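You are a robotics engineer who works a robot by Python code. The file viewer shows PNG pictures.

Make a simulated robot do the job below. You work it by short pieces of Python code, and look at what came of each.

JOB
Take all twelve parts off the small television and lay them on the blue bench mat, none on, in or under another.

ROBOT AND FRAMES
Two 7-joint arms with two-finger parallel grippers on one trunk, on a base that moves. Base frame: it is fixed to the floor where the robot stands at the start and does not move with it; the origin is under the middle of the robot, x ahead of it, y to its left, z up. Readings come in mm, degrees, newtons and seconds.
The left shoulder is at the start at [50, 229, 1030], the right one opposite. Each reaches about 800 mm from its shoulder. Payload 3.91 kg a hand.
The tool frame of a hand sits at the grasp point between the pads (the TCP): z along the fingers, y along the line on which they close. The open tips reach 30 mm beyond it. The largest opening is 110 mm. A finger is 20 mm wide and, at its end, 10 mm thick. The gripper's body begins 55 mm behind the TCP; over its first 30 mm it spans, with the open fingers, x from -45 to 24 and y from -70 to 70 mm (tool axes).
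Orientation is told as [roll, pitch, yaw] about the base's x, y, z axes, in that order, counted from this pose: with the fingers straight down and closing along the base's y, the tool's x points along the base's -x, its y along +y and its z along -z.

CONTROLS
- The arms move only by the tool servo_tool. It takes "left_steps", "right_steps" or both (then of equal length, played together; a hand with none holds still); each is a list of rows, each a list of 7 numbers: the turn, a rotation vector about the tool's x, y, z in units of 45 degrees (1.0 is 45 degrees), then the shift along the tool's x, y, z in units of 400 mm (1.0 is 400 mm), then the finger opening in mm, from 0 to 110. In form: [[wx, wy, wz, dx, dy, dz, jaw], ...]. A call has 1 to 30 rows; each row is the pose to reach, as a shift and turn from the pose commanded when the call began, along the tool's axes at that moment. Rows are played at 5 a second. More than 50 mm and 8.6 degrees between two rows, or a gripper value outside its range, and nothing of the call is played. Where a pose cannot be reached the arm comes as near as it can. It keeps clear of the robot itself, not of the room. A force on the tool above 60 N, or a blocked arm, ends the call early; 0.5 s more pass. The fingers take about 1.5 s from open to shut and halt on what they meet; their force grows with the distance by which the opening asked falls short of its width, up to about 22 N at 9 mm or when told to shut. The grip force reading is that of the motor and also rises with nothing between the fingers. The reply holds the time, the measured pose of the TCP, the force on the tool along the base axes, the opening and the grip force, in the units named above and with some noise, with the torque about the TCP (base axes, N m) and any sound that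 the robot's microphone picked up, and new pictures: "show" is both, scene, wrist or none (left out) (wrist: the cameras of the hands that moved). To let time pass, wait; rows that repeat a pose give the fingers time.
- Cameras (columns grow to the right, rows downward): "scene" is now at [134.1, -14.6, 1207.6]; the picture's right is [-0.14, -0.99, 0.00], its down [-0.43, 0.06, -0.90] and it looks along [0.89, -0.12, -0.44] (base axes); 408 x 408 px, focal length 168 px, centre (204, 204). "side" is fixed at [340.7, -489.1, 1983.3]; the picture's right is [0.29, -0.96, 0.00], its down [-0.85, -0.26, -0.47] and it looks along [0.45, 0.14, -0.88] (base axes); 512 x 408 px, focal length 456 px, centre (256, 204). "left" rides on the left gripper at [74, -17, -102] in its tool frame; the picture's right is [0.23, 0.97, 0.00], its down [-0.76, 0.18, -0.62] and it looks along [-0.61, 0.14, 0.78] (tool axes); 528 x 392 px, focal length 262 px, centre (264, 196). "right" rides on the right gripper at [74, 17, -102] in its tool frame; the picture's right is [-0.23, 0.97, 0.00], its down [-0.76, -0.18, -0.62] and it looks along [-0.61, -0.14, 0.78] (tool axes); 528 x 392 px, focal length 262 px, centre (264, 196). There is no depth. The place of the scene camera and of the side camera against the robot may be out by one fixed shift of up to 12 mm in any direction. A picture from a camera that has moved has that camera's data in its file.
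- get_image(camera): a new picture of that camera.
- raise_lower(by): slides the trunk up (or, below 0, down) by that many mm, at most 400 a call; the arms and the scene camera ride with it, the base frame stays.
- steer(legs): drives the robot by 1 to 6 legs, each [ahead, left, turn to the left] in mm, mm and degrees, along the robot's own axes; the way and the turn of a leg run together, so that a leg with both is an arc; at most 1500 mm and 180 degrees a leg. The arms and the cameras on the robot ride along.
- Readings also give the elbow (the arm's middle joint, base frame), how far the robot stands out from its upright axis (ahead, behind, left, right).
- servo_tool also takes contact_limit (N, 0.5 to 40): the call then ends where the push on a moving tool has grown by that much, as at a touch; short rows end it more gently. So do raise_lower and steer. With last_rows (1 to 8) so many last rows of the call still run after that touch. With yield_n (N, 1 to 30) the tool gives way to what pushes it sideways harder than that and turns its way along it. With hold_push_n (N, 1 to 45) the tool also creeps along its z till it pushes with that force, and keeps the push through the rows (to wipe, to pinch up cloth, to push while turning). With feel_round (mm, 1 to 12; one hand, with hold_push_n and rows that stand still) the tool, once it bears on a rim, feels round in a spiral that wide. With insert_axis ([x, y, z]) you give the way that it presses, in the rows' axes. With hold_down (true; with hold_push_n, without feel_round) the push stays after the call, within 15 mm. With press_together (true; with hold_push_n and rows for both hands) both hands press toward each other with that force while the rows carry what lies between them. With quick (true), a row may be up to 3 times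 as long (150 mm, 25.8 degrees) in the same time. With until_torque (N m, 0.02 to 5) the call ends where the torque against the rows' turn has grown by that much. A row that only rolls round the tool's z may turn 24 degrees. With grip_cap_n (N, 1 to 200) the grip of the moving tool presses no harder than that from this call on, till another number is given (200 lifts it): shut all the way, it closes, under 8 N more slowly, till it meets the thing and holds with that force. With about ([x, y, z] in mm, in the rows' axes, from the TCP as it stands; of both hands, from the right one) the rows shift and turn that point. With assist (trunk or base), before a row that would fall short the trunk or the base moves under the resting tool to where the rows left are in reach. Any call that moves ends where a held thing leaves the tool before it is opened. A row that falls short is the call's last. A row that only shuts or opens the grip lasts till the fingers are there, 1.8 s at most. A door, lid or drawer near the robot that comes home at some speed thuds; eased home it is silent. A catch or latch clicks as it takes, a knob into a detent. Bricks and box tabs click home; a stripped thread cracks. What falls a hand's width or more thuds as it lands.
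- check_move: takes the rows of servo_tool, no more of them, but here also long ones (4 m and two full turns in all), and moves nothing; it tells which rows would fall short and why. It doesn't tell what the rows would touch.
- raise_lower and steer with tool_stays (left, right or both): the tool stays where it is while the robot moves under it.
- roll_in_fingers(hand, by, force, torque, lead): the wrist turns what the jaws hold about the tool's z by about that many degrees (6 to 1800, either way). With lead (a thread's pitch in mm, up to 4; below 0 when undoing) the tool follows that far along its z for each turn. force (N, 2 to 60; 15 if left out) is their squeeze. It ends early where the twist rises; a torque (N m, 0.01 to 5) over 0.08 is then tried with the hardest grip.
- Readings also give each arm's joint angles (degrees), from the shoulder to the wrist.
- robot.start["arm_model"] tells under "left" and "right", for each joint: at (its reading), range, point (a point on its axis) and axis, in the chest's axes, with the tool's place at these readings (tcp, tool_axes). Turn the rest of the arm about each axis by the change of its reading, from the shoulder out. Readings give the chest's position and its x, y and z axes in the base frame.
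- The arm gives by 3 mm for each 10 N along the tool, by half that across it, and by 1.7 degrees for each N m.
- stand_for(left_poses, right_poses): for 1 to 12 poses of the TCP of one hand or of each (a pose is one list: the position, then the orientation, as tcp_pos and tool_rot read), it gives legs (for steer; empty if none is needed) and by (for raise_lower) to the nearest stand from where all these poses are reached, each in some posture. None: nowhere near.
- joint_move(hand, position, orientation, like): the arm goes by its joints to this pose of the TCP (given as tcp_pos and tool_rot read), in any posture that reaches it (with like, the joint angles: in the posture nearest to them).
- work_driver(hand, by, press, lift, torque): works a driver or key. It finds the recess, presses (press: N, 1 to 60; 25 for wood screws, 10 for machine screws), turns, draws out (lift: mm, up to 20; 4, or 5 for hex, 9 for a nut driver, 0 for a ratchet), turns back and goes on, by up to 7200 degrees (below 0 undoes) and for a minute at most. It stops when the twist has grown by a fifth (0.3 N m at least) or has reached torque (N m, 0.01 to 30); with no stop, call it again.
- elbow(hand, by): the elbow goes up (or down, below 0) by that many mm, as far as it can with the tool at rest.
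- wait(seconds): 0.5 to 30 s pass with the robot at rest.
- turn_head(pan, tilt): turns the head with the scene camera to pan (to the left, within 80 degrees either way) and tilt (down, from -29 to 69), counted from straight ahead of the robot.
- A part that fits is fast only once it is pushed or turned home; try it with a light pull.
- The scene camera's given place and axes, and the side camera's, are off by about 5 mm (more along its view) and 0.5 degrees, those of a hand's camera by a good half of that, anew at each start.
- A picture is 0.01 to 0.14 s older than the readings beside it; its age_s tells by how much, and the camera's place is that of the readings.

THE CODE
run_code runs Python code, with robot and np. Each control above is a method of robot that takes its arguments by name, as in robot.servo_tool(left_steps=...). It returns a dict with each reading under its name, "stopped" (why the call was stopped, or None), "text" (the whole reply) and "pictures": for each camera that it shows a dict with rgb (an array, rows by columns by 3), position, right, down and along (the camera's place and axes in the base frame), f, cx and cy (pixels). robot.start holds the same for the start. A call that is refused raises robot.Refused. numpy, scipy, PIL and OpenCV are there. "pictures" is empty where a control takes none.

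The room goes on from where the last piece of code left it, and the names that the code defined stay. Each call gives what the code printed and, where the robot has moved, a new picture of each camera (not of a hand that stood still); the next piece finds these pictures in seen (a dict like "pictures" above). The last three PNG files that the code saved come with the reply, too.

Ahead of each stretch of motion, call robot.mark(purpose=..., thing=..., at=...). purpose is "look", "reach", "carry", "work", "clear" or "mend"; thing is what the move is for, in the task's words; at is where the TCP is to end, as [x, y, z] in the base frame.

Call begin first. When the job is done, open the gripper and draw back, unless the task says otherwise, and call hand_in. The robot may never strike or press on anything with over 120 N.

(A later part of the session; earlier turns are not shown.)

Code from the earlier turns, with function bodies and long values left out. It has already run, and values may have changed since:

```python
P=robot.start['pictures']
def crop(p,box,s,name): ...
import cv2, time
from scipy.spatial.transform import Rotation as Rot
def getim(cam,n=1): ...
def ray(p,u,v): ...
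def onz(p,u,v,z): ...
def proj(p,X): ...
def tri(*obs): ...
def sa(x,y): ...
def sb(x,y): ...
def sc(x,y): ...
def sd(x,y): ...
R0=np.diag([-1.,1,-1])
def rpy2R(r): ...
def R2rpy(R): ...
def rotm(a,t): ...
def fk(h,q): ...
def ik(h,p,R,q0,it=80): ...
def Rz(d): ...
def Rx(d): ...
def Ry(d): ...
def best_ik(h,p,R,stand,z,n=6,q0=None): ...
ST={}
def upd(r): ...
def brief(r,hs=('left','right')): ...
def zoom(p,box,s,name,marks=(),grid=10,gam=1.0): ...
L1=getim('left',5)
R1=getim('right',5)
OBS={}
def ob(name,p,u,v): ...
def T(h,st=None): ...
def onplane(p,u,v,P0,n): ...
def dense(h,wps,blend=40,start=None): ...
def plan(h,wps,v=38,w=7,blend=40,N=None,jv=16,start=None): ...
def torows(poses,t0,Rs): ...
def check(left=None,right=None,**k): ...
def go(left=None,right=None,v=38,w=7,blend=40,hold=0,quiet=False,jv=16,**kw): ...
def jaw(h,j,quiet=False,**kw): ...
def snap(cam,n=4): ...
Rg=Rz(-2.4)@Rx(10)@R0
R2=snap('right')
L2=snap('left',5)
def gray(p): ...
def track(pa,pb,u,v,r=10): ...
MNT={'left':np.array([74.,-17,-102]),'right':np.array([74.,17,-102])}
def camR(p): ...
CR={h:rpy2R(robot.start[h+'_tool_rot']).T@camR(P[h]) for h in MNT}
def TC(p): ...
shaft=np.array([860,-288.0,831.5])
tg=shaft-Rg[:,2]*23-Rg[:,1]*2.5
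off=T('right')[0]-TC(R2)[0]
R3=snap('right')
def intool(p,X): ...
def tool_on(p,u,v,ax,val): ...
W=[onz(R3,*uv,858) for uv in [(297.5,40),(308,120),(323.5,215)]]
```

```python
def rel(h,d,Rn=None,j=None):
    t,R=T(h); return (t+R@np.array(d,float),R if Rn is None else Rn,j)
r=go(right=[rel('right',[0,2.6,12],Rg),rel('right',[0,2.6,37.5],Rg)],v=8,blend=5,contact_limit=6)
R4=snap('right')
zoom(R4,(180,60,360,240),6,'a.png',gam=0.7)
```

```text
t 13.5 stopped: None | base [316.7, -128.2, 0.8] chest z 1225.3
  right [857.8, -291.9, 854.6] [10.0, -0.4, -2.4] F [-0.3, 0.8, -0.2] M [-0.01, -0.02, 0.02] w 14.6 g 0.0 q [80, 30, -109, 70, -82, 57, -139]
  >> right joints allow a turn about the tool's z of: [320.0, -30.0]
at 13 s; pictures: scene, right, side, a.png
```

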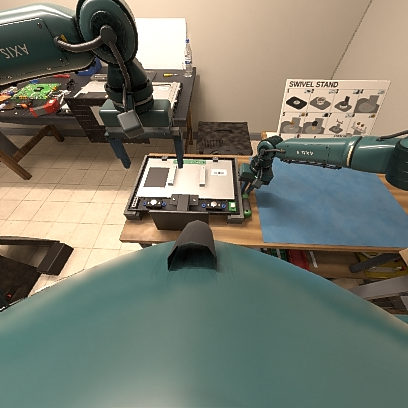

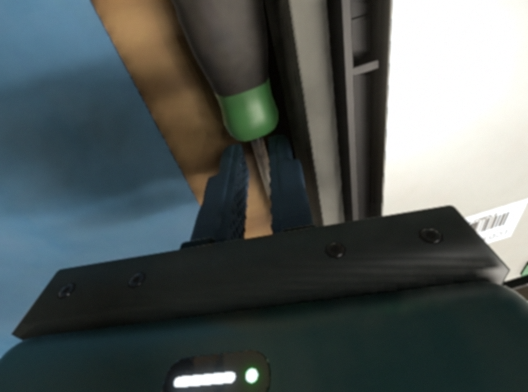

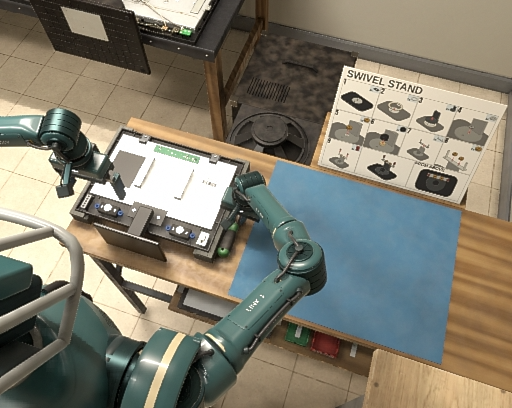

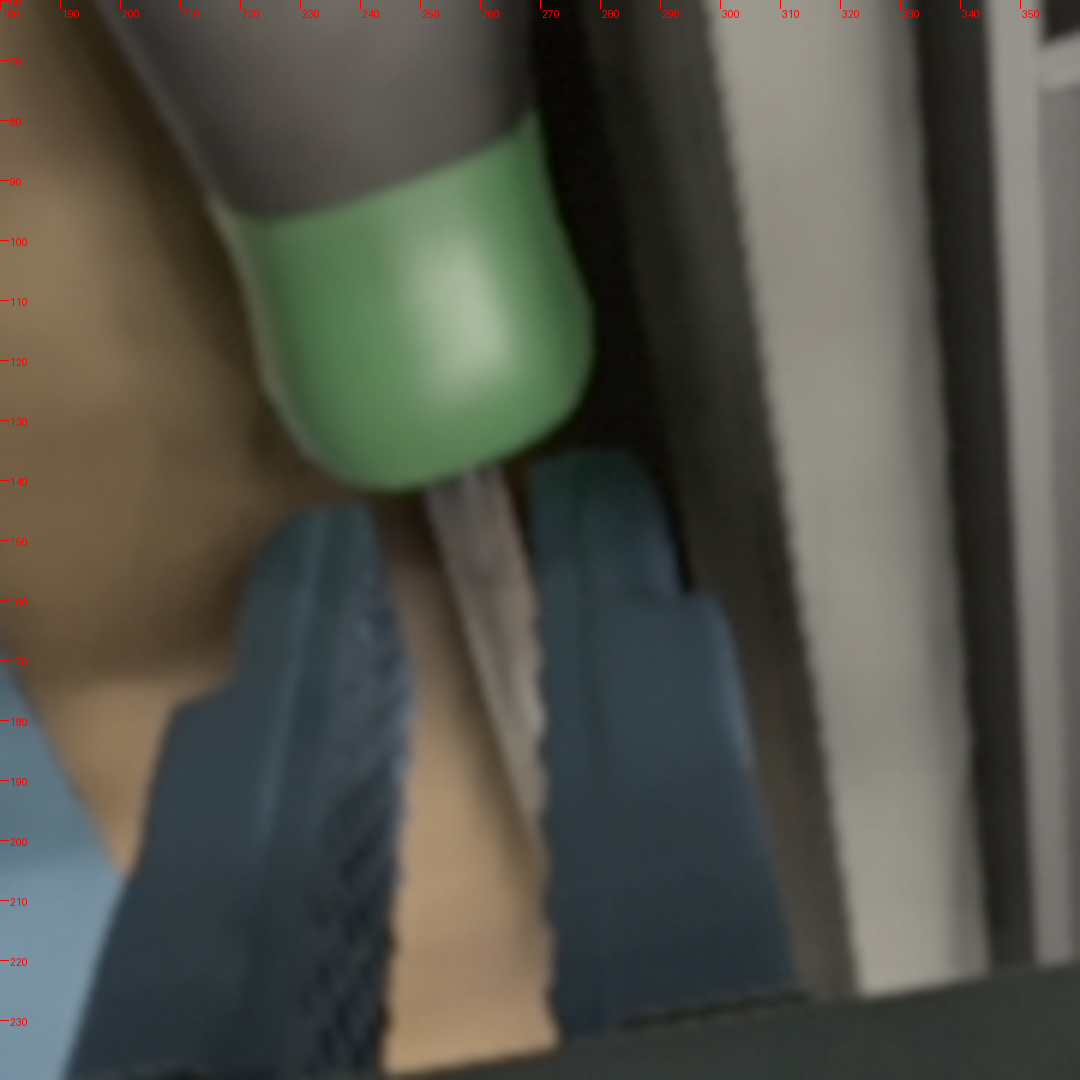

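```python
r=go(right=[rel('right',[0,0,3])],v=3,contact_limit=3)
r=jaw('right',0)
DRV_HOME=T('right')
robot.mark(purpose='carry',thing='screwdriver',at=[720,-153,1065])
r=go(right=[rel('right',[0,0,-60])],v=20)
R5=snap('right')
zoom(R5,(150,0,380,240),4,'a.png',gam=0.7)
```

```text
t 14.6 stopped: stopped in row 3 (right hand): the force on the tool changed by as much as was asked; the commanded pose now lies on the row's line, as far along as the tool got | base [316.7, -128.2, 0.8] chest z 1225.3
  right [859.7, -291.7, 852.5] [10.1, -0.3, -2.4] F [-0.3, -0.3, 0.4] M [0.04, -0.02, 0.01] w 14.6 g 0.0 q [80, 30, -109, 70, -82, 57, -139]
  >> right joints allow a turn about the tool's z of: [320.0, -30.0]
  >> stopped in row 3 (right hand): the force on the tool changed by as much as was asked; the commanded pose now lies on the row's line, as far along as the tool got
t 15.2 stopped: None | base [316.7, -128.2, 0.8] chest z 1225.3
  right [857.9, -291.6, 852.5] [10.1, -0.3, -2.4] F [0.1, -0.3, 0.6] M [-0.01, 0.04, 0.02] w 5.2 g 22.1 q [80, 30, -109, 71, -82, 57, -139]
  >> right joints allow a turn about the tool's z of: [320.0, -30.0]
t 16.7 stopped: None | base [316.7, -128.2, 0.8] chest z 1225.3
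  right [856.3, -301.2, 912.0] [10.0, -0.4, -2.3] F [-0.2, 0.7, -0.8] M [0.0, -0.03, -0.01] w 5.3 g 22.0 q [86, 34, -108, 77, -81, 63, -137]
  >> right joints allow a turn about the tool's z of: [320.0, -30.0]
at 17 s; pictures: scene, right, side, a.png
```

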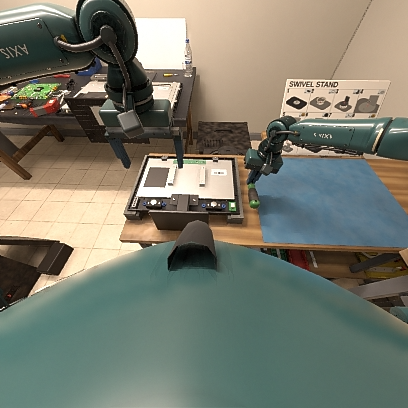

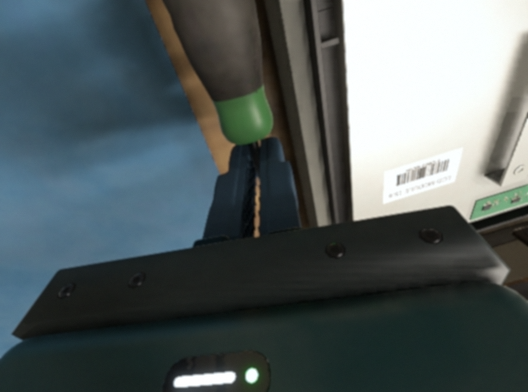

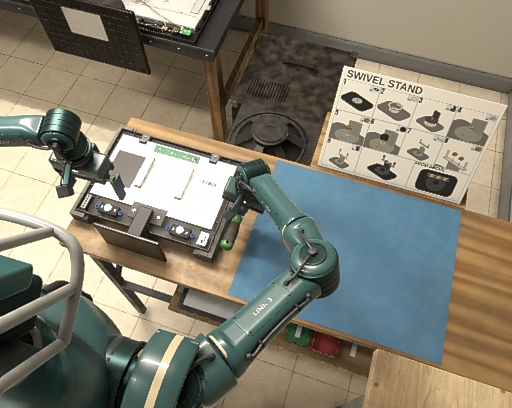

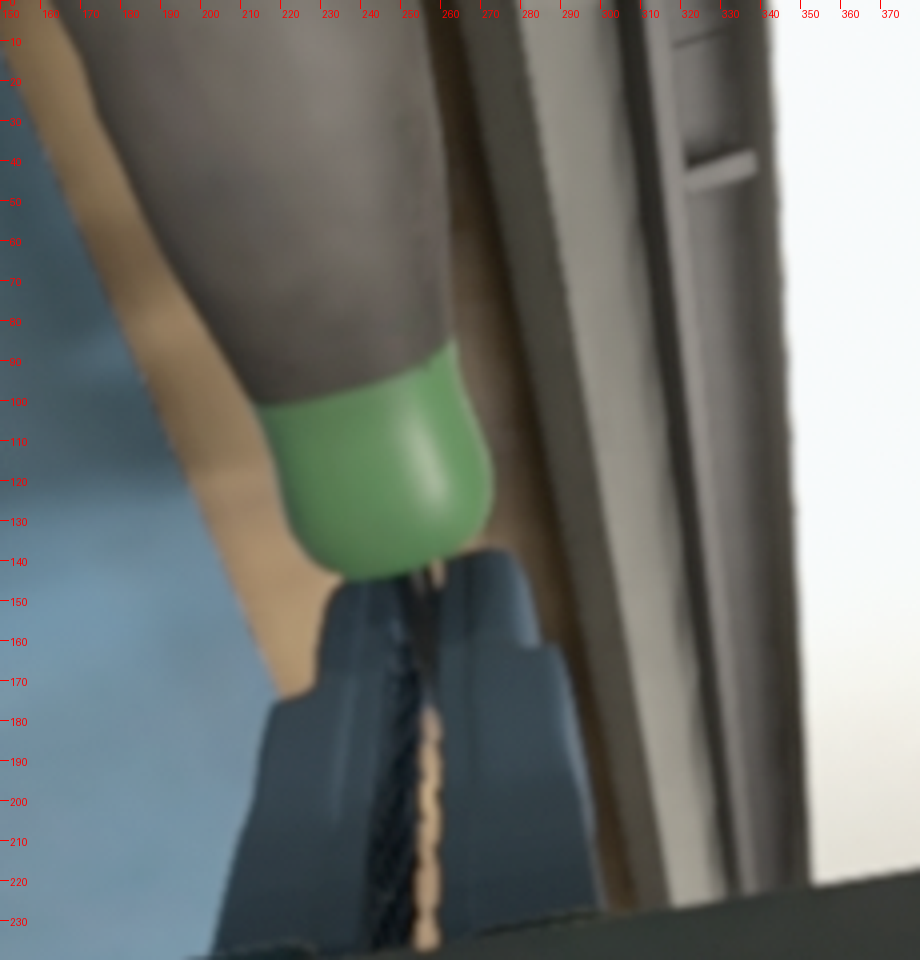

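```python
Rh=np.array([[0,1,0],[0,0,1],[1,0,0.]])
def slerp(A,B,a): return A@Rot.from_rotvec(Rot.from_matrix(A.T@B).as_rotvec()*a).as_matrix()
t,R=T('right')
HR=np.array([740,-171,1040.])
wr=[([830,-290,1000],slerp(R,Rh,0.3),0),(HR,Rh,0)]
wl=[([728,-60,1200],R0,90),([740,-150,1205],R0,56)]
pl=plan('right',wr,blend=60)
print(len(pl)); print(np.array([np.r_[p+Rr@[-85,0,21],p+Rr@[120,0,21]] for p,Rr,j in pl])[::2])
c=check(left=wl,right=wr,blend=60)
print(best_ik('right',HR,Rh,ST['robot x, y, heading'],1225,q0=ST['right_joint angles']),best_ik('left',[740,-150,1205],R0,ST['robot x, y, heading'],1225,q0=ST['left_joint angles']))
```

```text
19
[[ 940.14 -301.32  894.16  735.43 -290.5   896.  ]
 [ 928.42 -303.25  911.46  727.47 -273.99  939.57]
 [ 910.21 -301.5   930.29  721.23 -253.54  993.64]
 [ 887.57 -290.4   938.18  717.92 -230.46 1036.43]
 [ 861.81 -272.36  940.33  717.75 -207.85 1071.14]
 [ 834.02 -248.87  939.94  720.34 -187.45 1099.09]
 [ 805.49 -221.98  940.78  725.22 -171.15 1122.43]
 [ 777.19 -192.84  944.6   731.47 -159.47 1141.63]
 [ 750.53 -162.72  951.35  737.69 -152.06 1155.67]
 [ 740.   -150.    955.    740.   -150.   1160.  ]]
check: every row is in reach
(42, array([  69.,   51.,  -98.,  102.,    8.,   39., -123.])) (27, array([ 134.,    4., -115.,   83.,  -43.,   80., -117.]))
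at 17 s; pictures: scene, side
```

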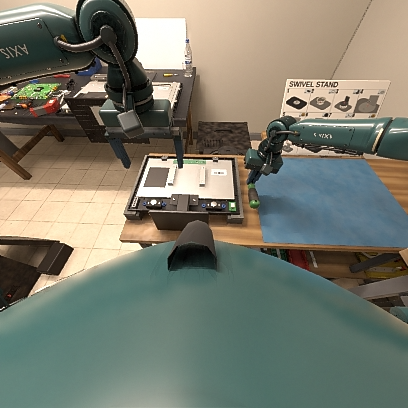

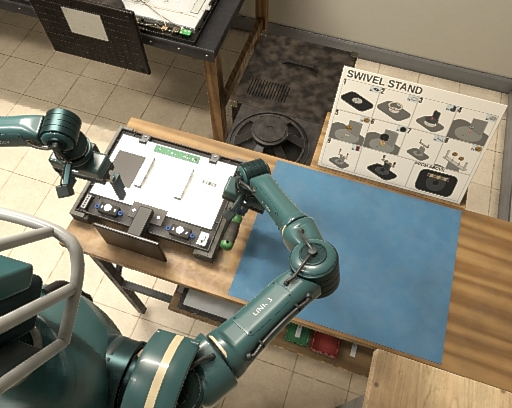

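```python
r=go(left=wl,right=wr,blend=60)
L6=snap('left');R6=snap('right')
zoom(L6,(120,0,400,260),4,'a.png',gam=0.7)
zoom(R6,(100,0,400,260),4,'b.png',gam=0.7)
```

```text
t 21.0 stopped: None | base [316.7, -128.2, 0.8] chest z 1225.6
  left [742.1, -149.5, 1202.7] [0.0, 0.0, 0.2] F [-1.1, 0.6, -0.4] M [-0.01, 0.03, 0.01] w 55.7 g 0.1 q [109, 9, -83, 83, -72, 102, -103]
  right [741.1, -171.0, 1039.9] [-3.4, 90.0, -93.0] F [0.8, 0.1, -1.1] M [-0.02, -0.02, -0.01] w 5.3 g 21.9 q [57, 50, -82, 102, -8, 39, -110]
  >> left joints allow a turn about the tool's z of: [70.0, -310.0]
  >> right joints allow a turn about the tool's z of: [330.0, -100.0]
at 21 s; pictures: scene, right, left, side, a.png, b.png
```

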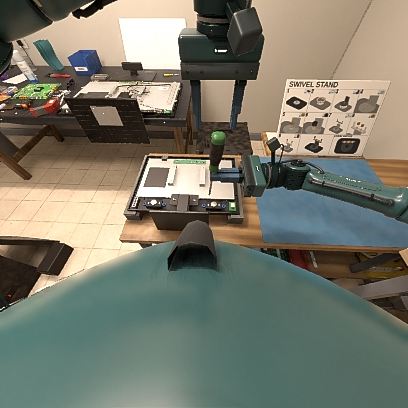

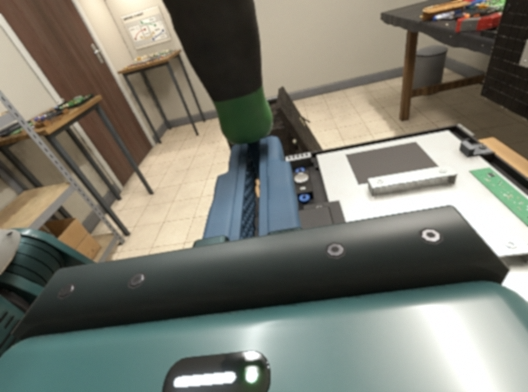

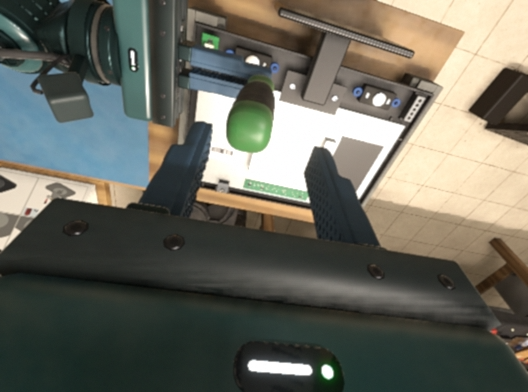

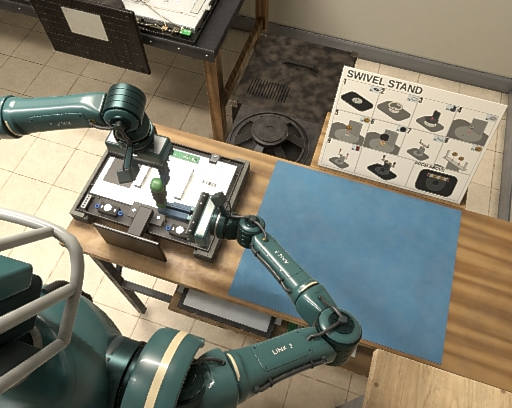

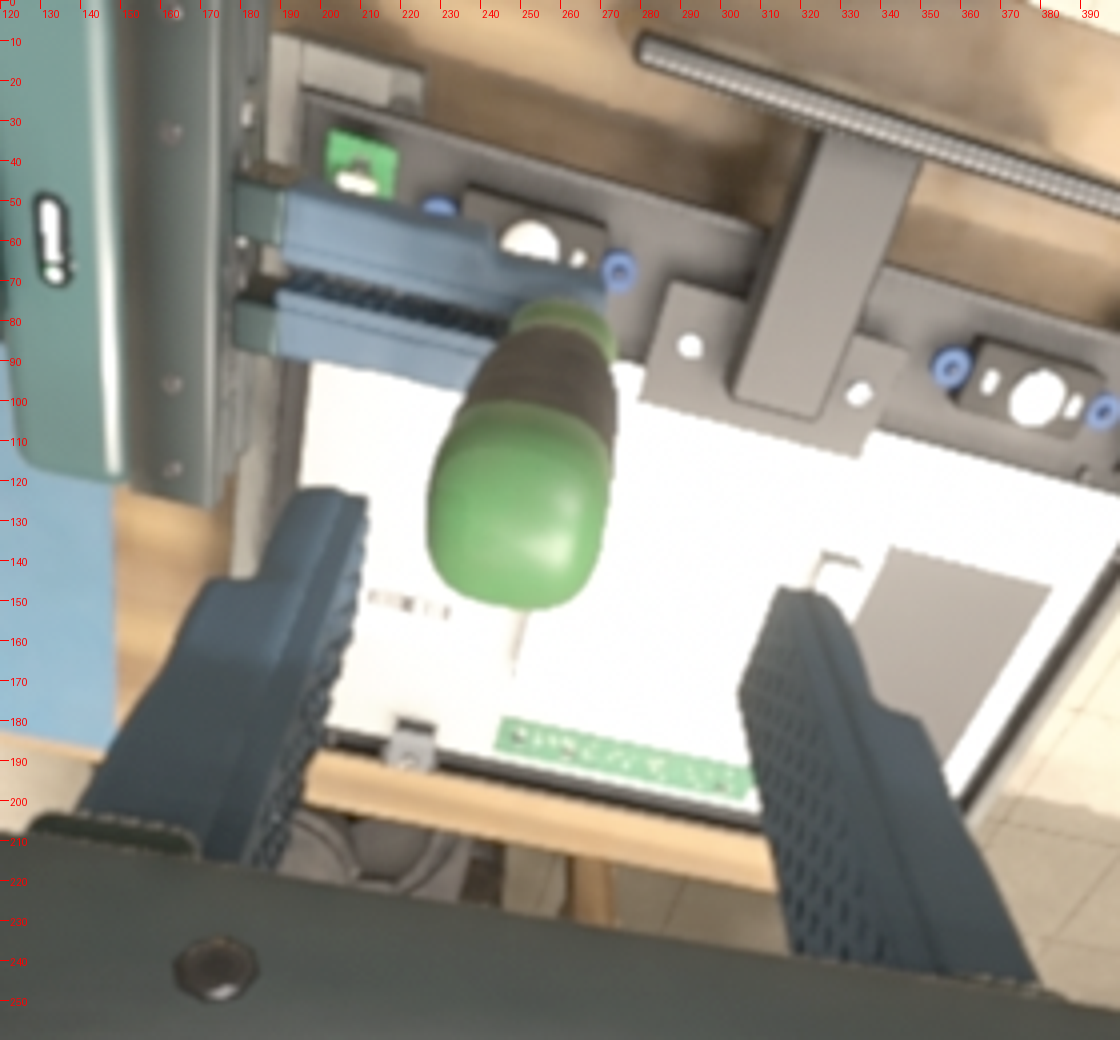

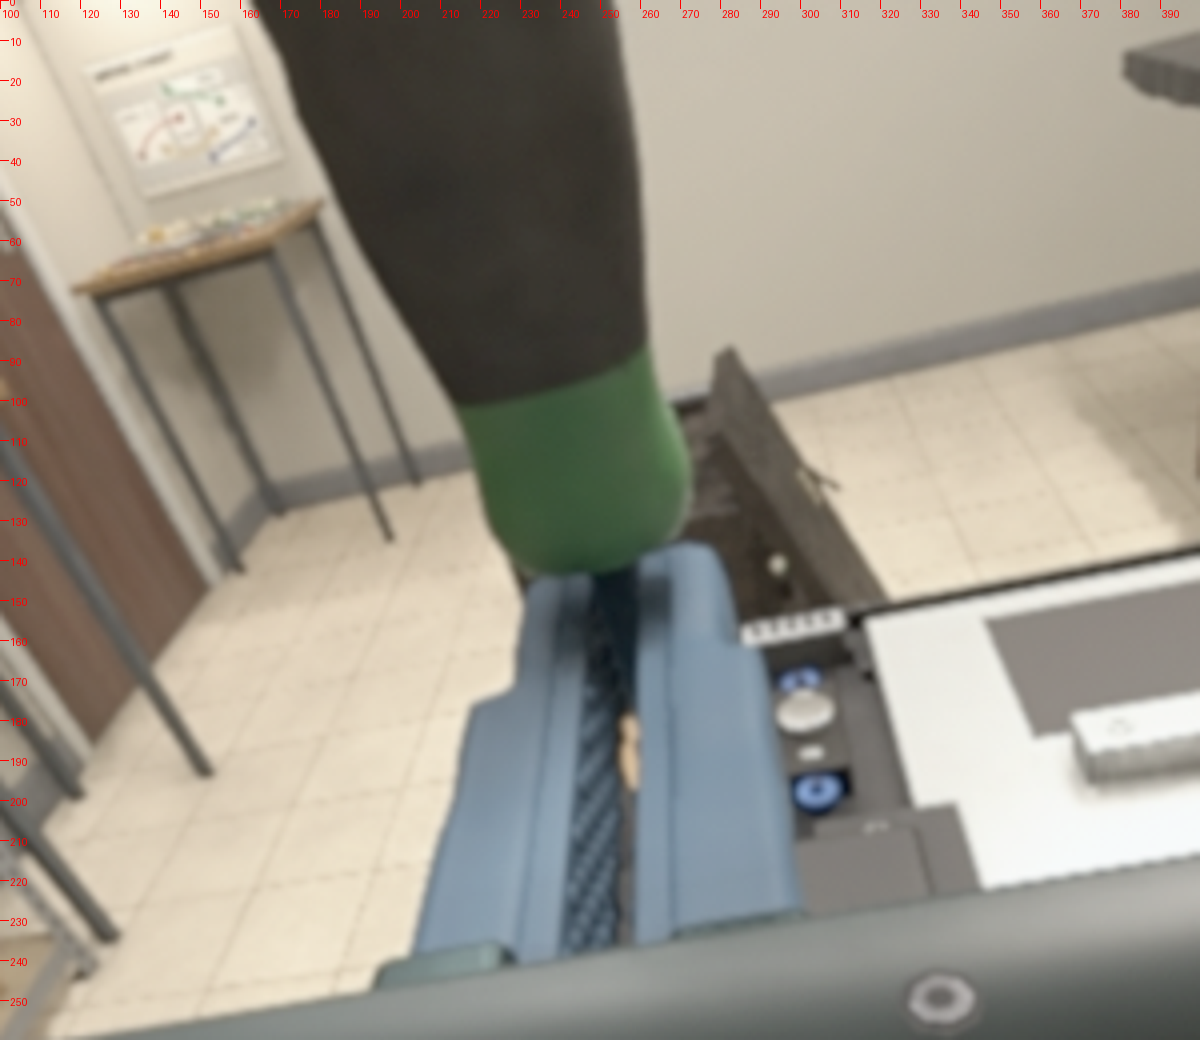

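```python
zoom(L6,(270,60,430,200),7,'a.png')
zoom(R6,(270,120,528,260),5,'b.png')
zoom(L6,(190,10,290,200),6,'c.png')
```

```text
at 21 s; pictures: a.png, b.png, c.png
```

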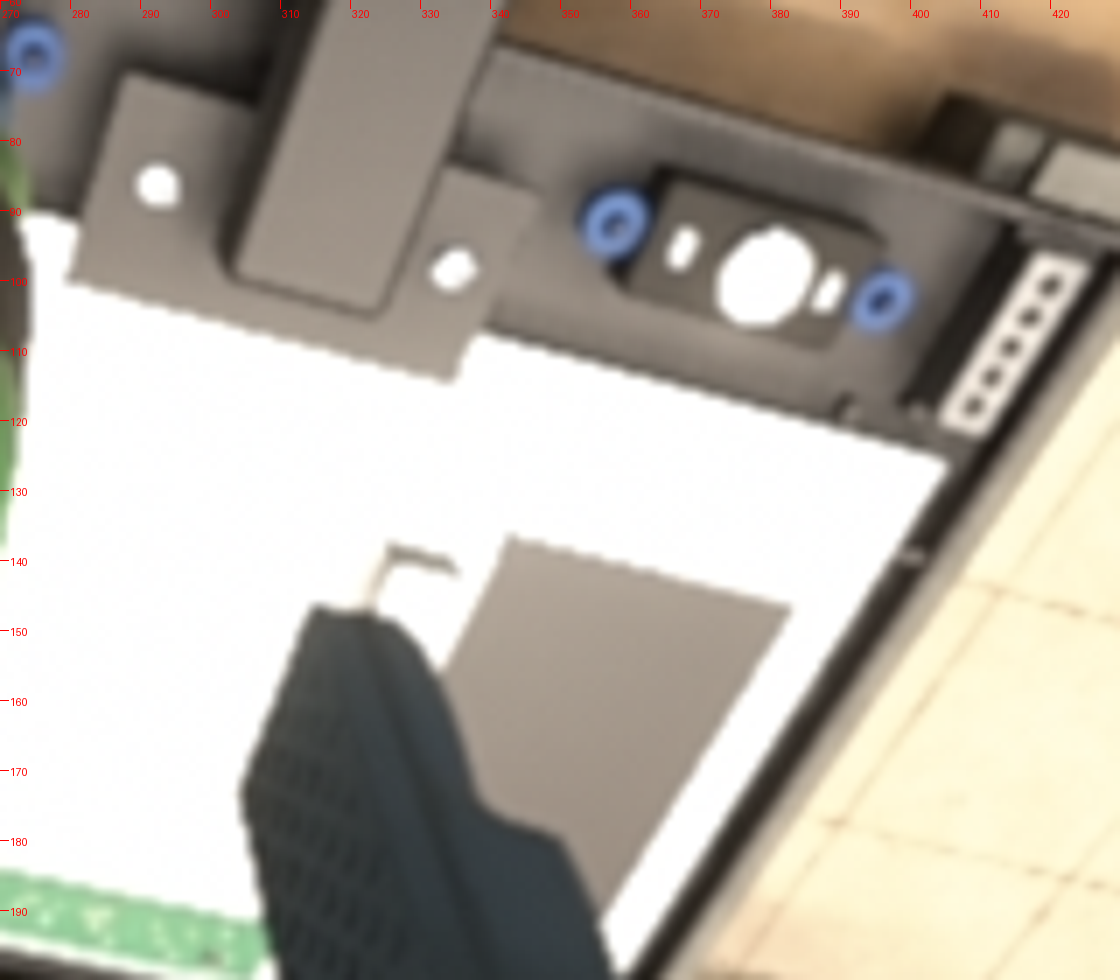

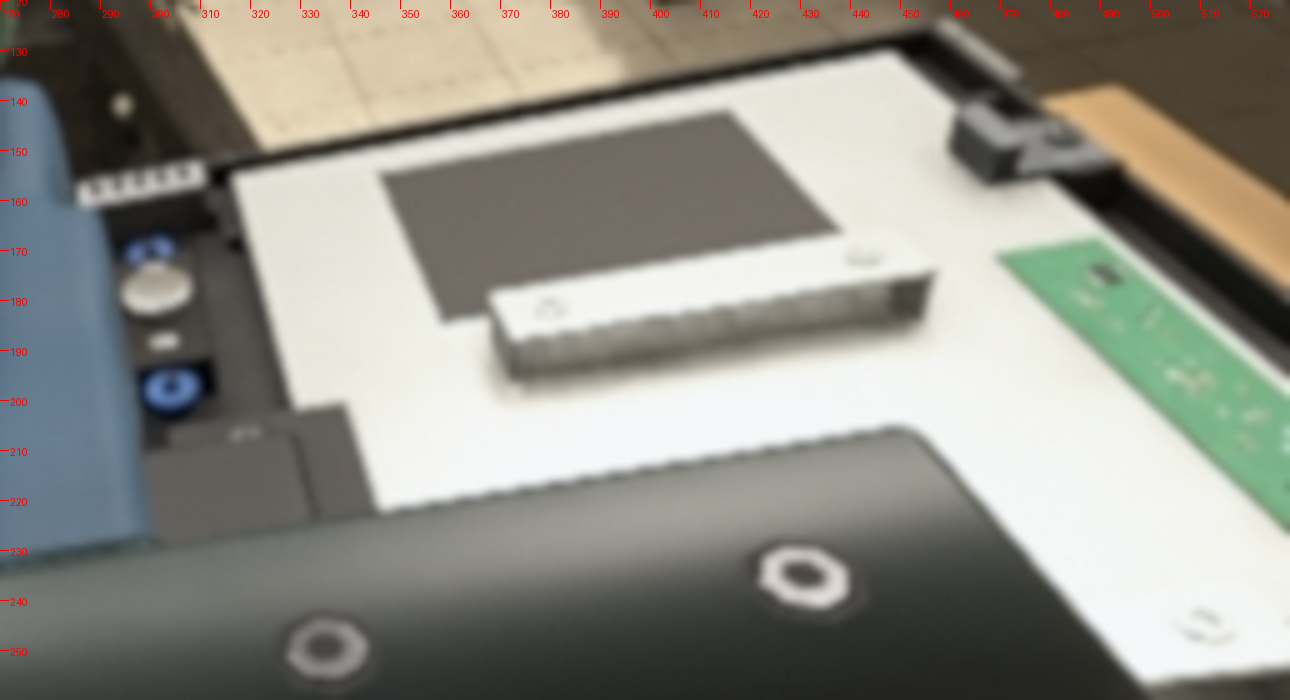

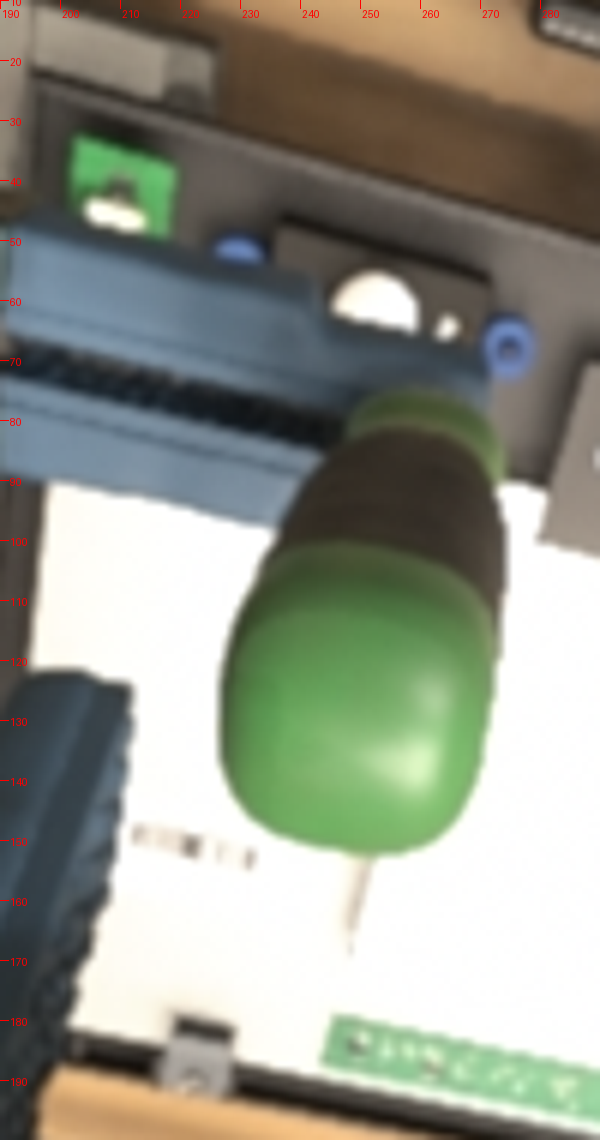

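```python
from scipy.optimize import least_squares
for n,uv in dict(ir1=(202.2,32.2),ir2=(219.6,37.7),gRi=(274.8,67.8),scrR=(292.5,86.4),scrL=(334.8,98.4),plFR=(279.4,100.2),plNR=(287.9,70.1),plFL=(334.7,114.5),gLi=(357.8,91.8),gLo=(396,102.8),magL=(379.3,99.6),tabLi=(367.6,95.4),tabLo=(388.4,101.5),pNL=(405.6,125.9),greyNR=(342.9,136.2),greyNL=(383.2,146.7),k1=(420,100.6),k3=(414.4,109.4),k5=(409,118),greenNR=(245.5,179),tabRi=(264.6,64.4)).items(): ob(n,L6,*uv)
for n,uv in dict(scrL=(246.1,113.7),plFL=(251.4,132.2),gLi=(274,105.8),gLo=(321.8,119),magL=(298.8,115.6),tabLi=(285.1,110.7),tabLo=(311.5,117.6),pNL=(337.6,145),greyNR=(266.1,156.1),greyNL=(316,167.8),greyFL=(293.7,215.4),k1=(348.2,117),k3=(343.2,127),k5=(338.5,136.7),greenNR=(163.5,202)).items(): ob(n,L1,*uv)
for n,uv in dict(pNL=(316.5,154.6),greyNL=(346,154.6),greyNR=(358.3,184.6),greyFL=(416,142),greenNL=(469,171),gLi=(304.3,197.3),tabLi=(302.8,188),magL=(301.3,176.6),plFL=(339,200.7),pFL=(448.6,130)).items(): ob(n,R6,*uv)
for n,uv in dict(greenNR=(449,165.5),pFR=(344.3,218.3)).items(): ob(n,R2,*uv)
ob('pFR',R1,345.6,197.6)
FING={'left':[(110.1,1,-1,160,113),(110.1,-1,-1,160.2,145),(110.1,1,1,358.3,155.6),(110.1,-1,1,345,181),(55.7,1,-1,211.7,124),(55.7,1,1,314.7,146.3),(55.7,-1,1,304.1,173)],
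      'right':[(109.9,1,1,357.8,118.6),(109.9,-1,1,357.8,149),(109.9,1,-1,161.7,161.3),(109.9,-1,-1,175.7,186),(14.6,1,-1,240,144.5),(14.6,-1,-1,248.3,171),(14.6,1,1,269,138)]}
CAL={h:np.zeros(6) for h in MNT}
def adj(p,c,e=np.zeros(6)):
    Rc=camR(p);U,_,V=np.linalg.svd(Rc);Rc=U@V
    pos=p['position']+Rc@c[:3]+e[:3];Rn=Rot.from_rotvec(np.radians(e[3:])).as_matrix()@Rc@Rot.from_rotvec(np.radians(c[3:])).as_matrix()
    q=dict(p);q.update(position=pos,right=Rn[:,0],down=Rn[:,1],along=Rn[:,2]);return q
def toolcam(h,c=None):
    return adj(dict(position=MNT[h],right=CR[h][:,0],down=CR[h][:,1],along=CR[h][:,2],f=262.2,cx=264.,cy=196.),CAL[h] if c is None else c)
PT={};VE={}
def bundle(verbose=True):
    names=[n for n in OBS if len(OBS[n])>1];views=[]
    for n in names:
        for p,u,v in OBS[n]:
            if not any(p is x for x in views): views.append(p)
    vi={id(p):i for i,p in enumerate(views)};nv=len(views)
    x0=np.r_[CAL['left'],CAL['right'],9.3,0.5,np.concatenate([VE.get(id(p),np.zeros(6)) for p in views]),np.concatenate([tri(*OBS[n])[0] for n in names])]
    def f(x):
        c={'left':x[:6],'right':x[6:12]};hw,gw=x[12:14];E=x[14:14+6*nv].reshape(-1,6);X=x[14+6*nv:].reshape(-1,3)
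        res=[c['left']/[2.5,2.5,3,.3,.3,.3],c['right']/[2.5,2.5,3,.3,.3,.3],[(hw-9.3)/1,(gw-.5)/.7],(E/[.9,.9,.9,.12,.12,.12]).ravel()]
        A=[adj(p,c[p['cam']],E[i]) for i,p in enumerate(views)]
        for k,n in enumerate(names):
            for p,u,v in OBS[n]: res.append((proj(A[vi[id(p)]],X[k])-[u,v])/.4)
        for h in FING:
            tc=toolcam(h,c[h])
            for w,sx,sy,u,v in FING[h]: res.append((proj(tc,[sx*hw,sy*(w/2+gw),30])-[u,v])/.7)
        return np.concatenate(res)
    s=least_squares(f,x0,loss='soft_l1',max_nfev=25);x=s.x
    CAL['left']=x[:6];CAL['right']=x[6:12]
    for i,p in enumerate(views): VE[id(p)]=x[14+6*i:20+6*i]
    for k,n in enumerate(names): PT[n]=x[14+6*nv:].reshape(-1,3)[k]
    if verbose:
        print('cal',CAL,'finger',x[12:14],'rms',np.sqrt(np.mean(s.fun**2)))
        for p in views: print(p['cam'],VE[id(p)])
def cc(p,ve=True): return adj(p,CAL[p['cam']],VE.get(id(p),np.zeros(6)) if ve else np.zeros(6))
t0=time.time();bundle();print(time.time()-t0)
for n in PT: print(n,PT[n])
tc=toolcam('left')
for uv,z in [((249.5,127.5),1202.7-1145),((260.3,87.5),1202.7-1066)]: print(onz(tc,*uv,z))
print(TC(L6)[0],TC(R6)[0])
```

```text
cal {'left': array([ 1.68,  3.23,  0.4 , -0.13, -0.07,  0.07]), 'right': array([ 3.51,  1.24, -0.54,  0.16, -0.02, -0.05])} finger [9.28 1.04] rms 0.5227779239430015
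left [-1.13 -0.95 -1.55 -0.02  0.03 -0.09]
right [-0.61 -0.46 -0.31 -0.08  0.05  0.24]
left [ 0.23 -0.39  0.17 -0.05 -0.01  0.05]
right [-0.23 -0.35 -0.23 -0.03  0.07 -0.02]
right [-0.47 -0.23 -0.54 -0.03  0.06 -0.  ]
6.3657143115997314
ir1 [ 739.91 -236.89  870.81]
ir2 [ 740.56 -212.3   871.08]
ir3 [ 777.24 -213.07  872.23]
ir4 [ 776.44 -237.48  872.26]
gRo [ 758.85 -195.06  871.99]
gRi [ 760.44 -124.83  871.78]
magR [ 759.88 -159.78  881.51]
scrR [778.53 -91.66 878.66]
pNR [ 790.46 -235.85  869.5 ]
plFR [ 805.81 -105.9   872.63]
plNR [ 758.79 -104.83  872.69]
neckFR [788.26 -73.65 895.38]
tabRo [ 759.71 -178.74  875.92]
tabRi [ 760.33 -140.99  875.47]
greenNL [972.36   6.33 875.28]
greyFR [942.74  19.01 878.26]
scrL [779.84 -20.7  881.27]
plFL [806.56  -8.18 876.27]
gLi [763.22  13.47 874.51]
gLo [764.86  82.07 875.17]
magL [763.99  47.23 886.59]
tabLi [763.78  28.87 879.75]
tabLo [764.83  66.43 879.54]
pNL [796.52 119.15 875.71]
greyNR [840.03  21.85 873.92]
greyNL [842.01 102.65 874.64]
k1 [750.79 112.34 884.29]
k3 [765.43 111.73 884.48]
k5 [780.41 111.43 884.39]
greenNR [ 973.93 -130.02  871.53]
greyFL [948.34 100.06 874.09]
pFR [1011.71 -236.87  859.89]
[-0.31 -7.86 57.7 ]
[  3.28  -2.39 136.7 ]
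[ 741.35 -148.18 1202.89] [ 741.82 -171.34 1039.73]
at 21 s; pictures: none, as the robot has not moved
```

```python
C6=snap('scene',6);S6=snap('side',6)
t,R=T('right')
ms=[t+R@[x,0,21] for x in(-82,0,15,118)]
tl,Rl=T('left');ms+=[tl+Rl@[0,y,30] for y in(-28,28)]
zoom(C6,(185,105,255,215),10,'a.png',marks=ms,gam=0.8)
zoom(S6,(130,160,210,250),11,'b.png',marks=ms,gam=0.8)
zoom(L6,(200,60,320,170),8,'c.png',gam=0.6)
```

```text
at 21 s; pictures: a.png, b.png, c.png
```

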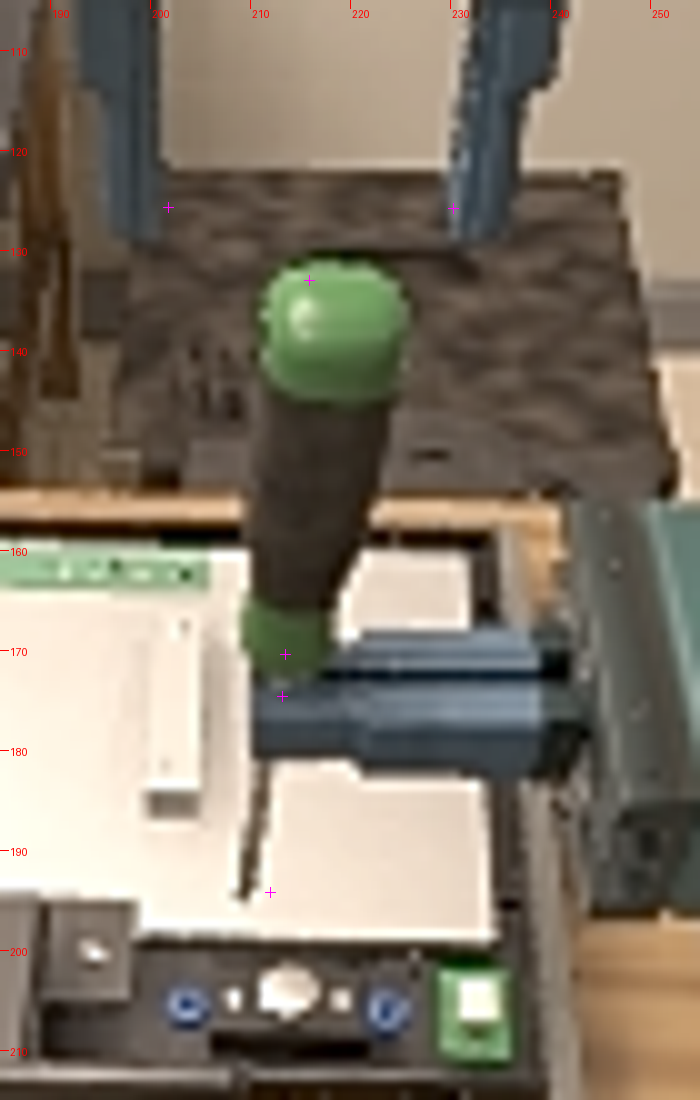

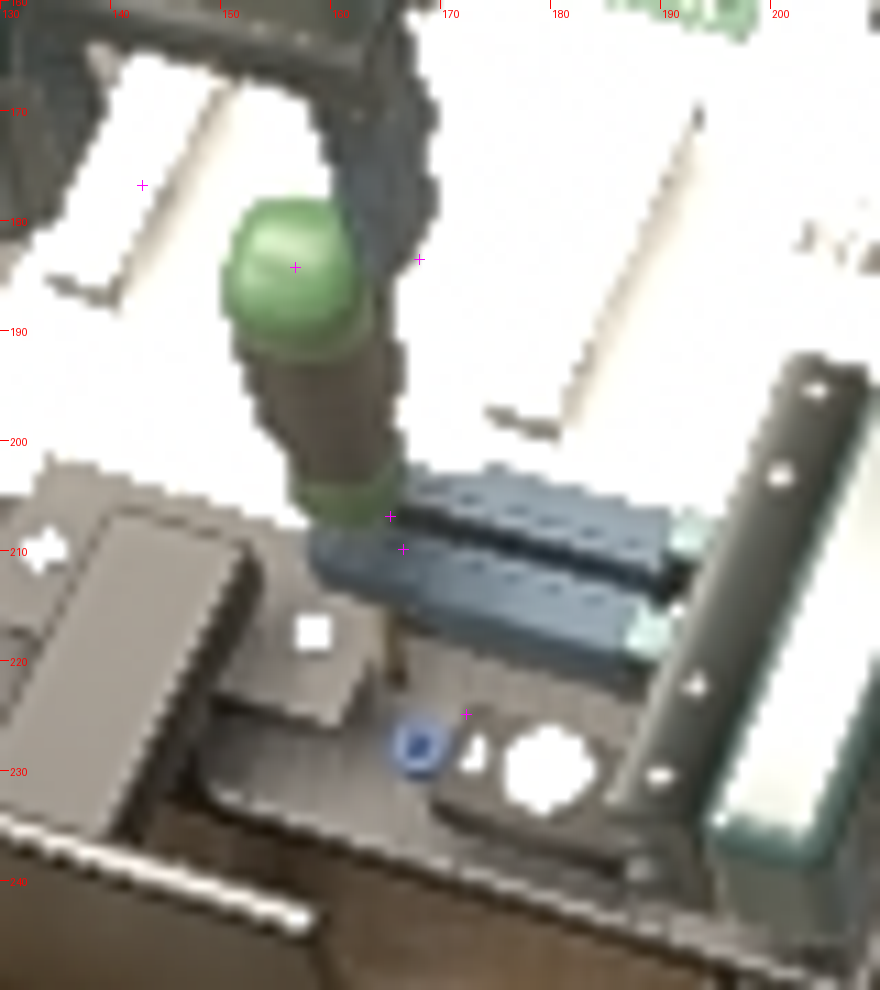

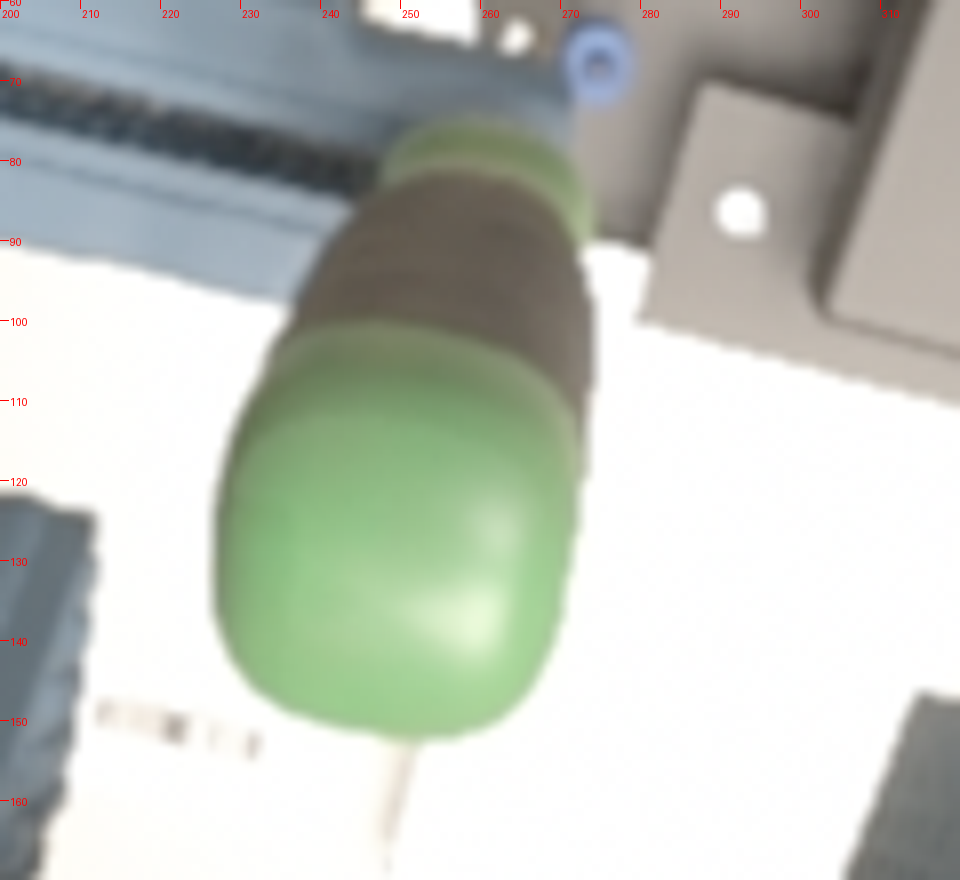

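```python
for uv in [(200,74.2),(243,85.5),(200,67.5),(246,79)]: print(onz(tc,*uv,1202.9-1049))
print(T('right')[1])
t,R=T('right');piv=t+R@[0,0,21]
Rh2=Rx(-3.8)@Rh
HR2=piv-Rh2@[0,0,21]
robot.mark(purpose='reach',thing='screwdriver',at=[742,-150,1120])
tl,Rl=T('left')
r=go(left=[(tl+[-0.5,-0.7,-25],R0,56),(tl+[-0.5,-0.7,-80],R0,46)],right=[(HR2,Rh2,0),(HR2+[0,0,0.01],Rh2,0)],v=18)
L7=snap('left');R7=snap('right');C7=snap('scene',6)
zoom(L7,(160,60,360,260),5,'a.png',gam=0.7)
zoom(R7,(130,0,330,200),5,'b.png',gam=0.6)
zoom(C7,(185,105,255,215),10,'c.png',gam=0.8)
```

```text
[ -2.65 -57.92 153.9 ]
[ -3.52 -17.75 153.9 ]
[  3.05 -58.36 153.9 ]
[  2.79 -16.06 153.9 ]
[[ 0.    1.   -0.01]
 [ 0.    0.01  1.  ]
 [ 1.   -0.   -0.  ]]
t 22.8 stopped: None | base [316.7, -128.2, 0.8] chest z 1225.3
  left [739.1, -150.6, 1125.7] [0.2, 0.0, 0.0] F [0.1, -0.1, 0.1] M [-0.02, 0.0, 0.02] w 45.8 g 0.0 q [102, 10, -88, 90, -78, 94, -101]
  right [741.0, -171.0, 1041.1] [0.7, 86.2, -89.4] F [0.2, -0.1, -0.7] M [0.0, -0.01, -0.01] w 5.3 g 21.8 q [61, 51, -84, 104, -11, 36, -106]
  >> left joints allow a turn about the tool's z of: [70.0, -310.0]
  >> right joints allow a turn about the tool's z of: [320.0, -100.0]
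at 23 s; pictures: scene, right, left, side, a.png, b.png, c.png
```

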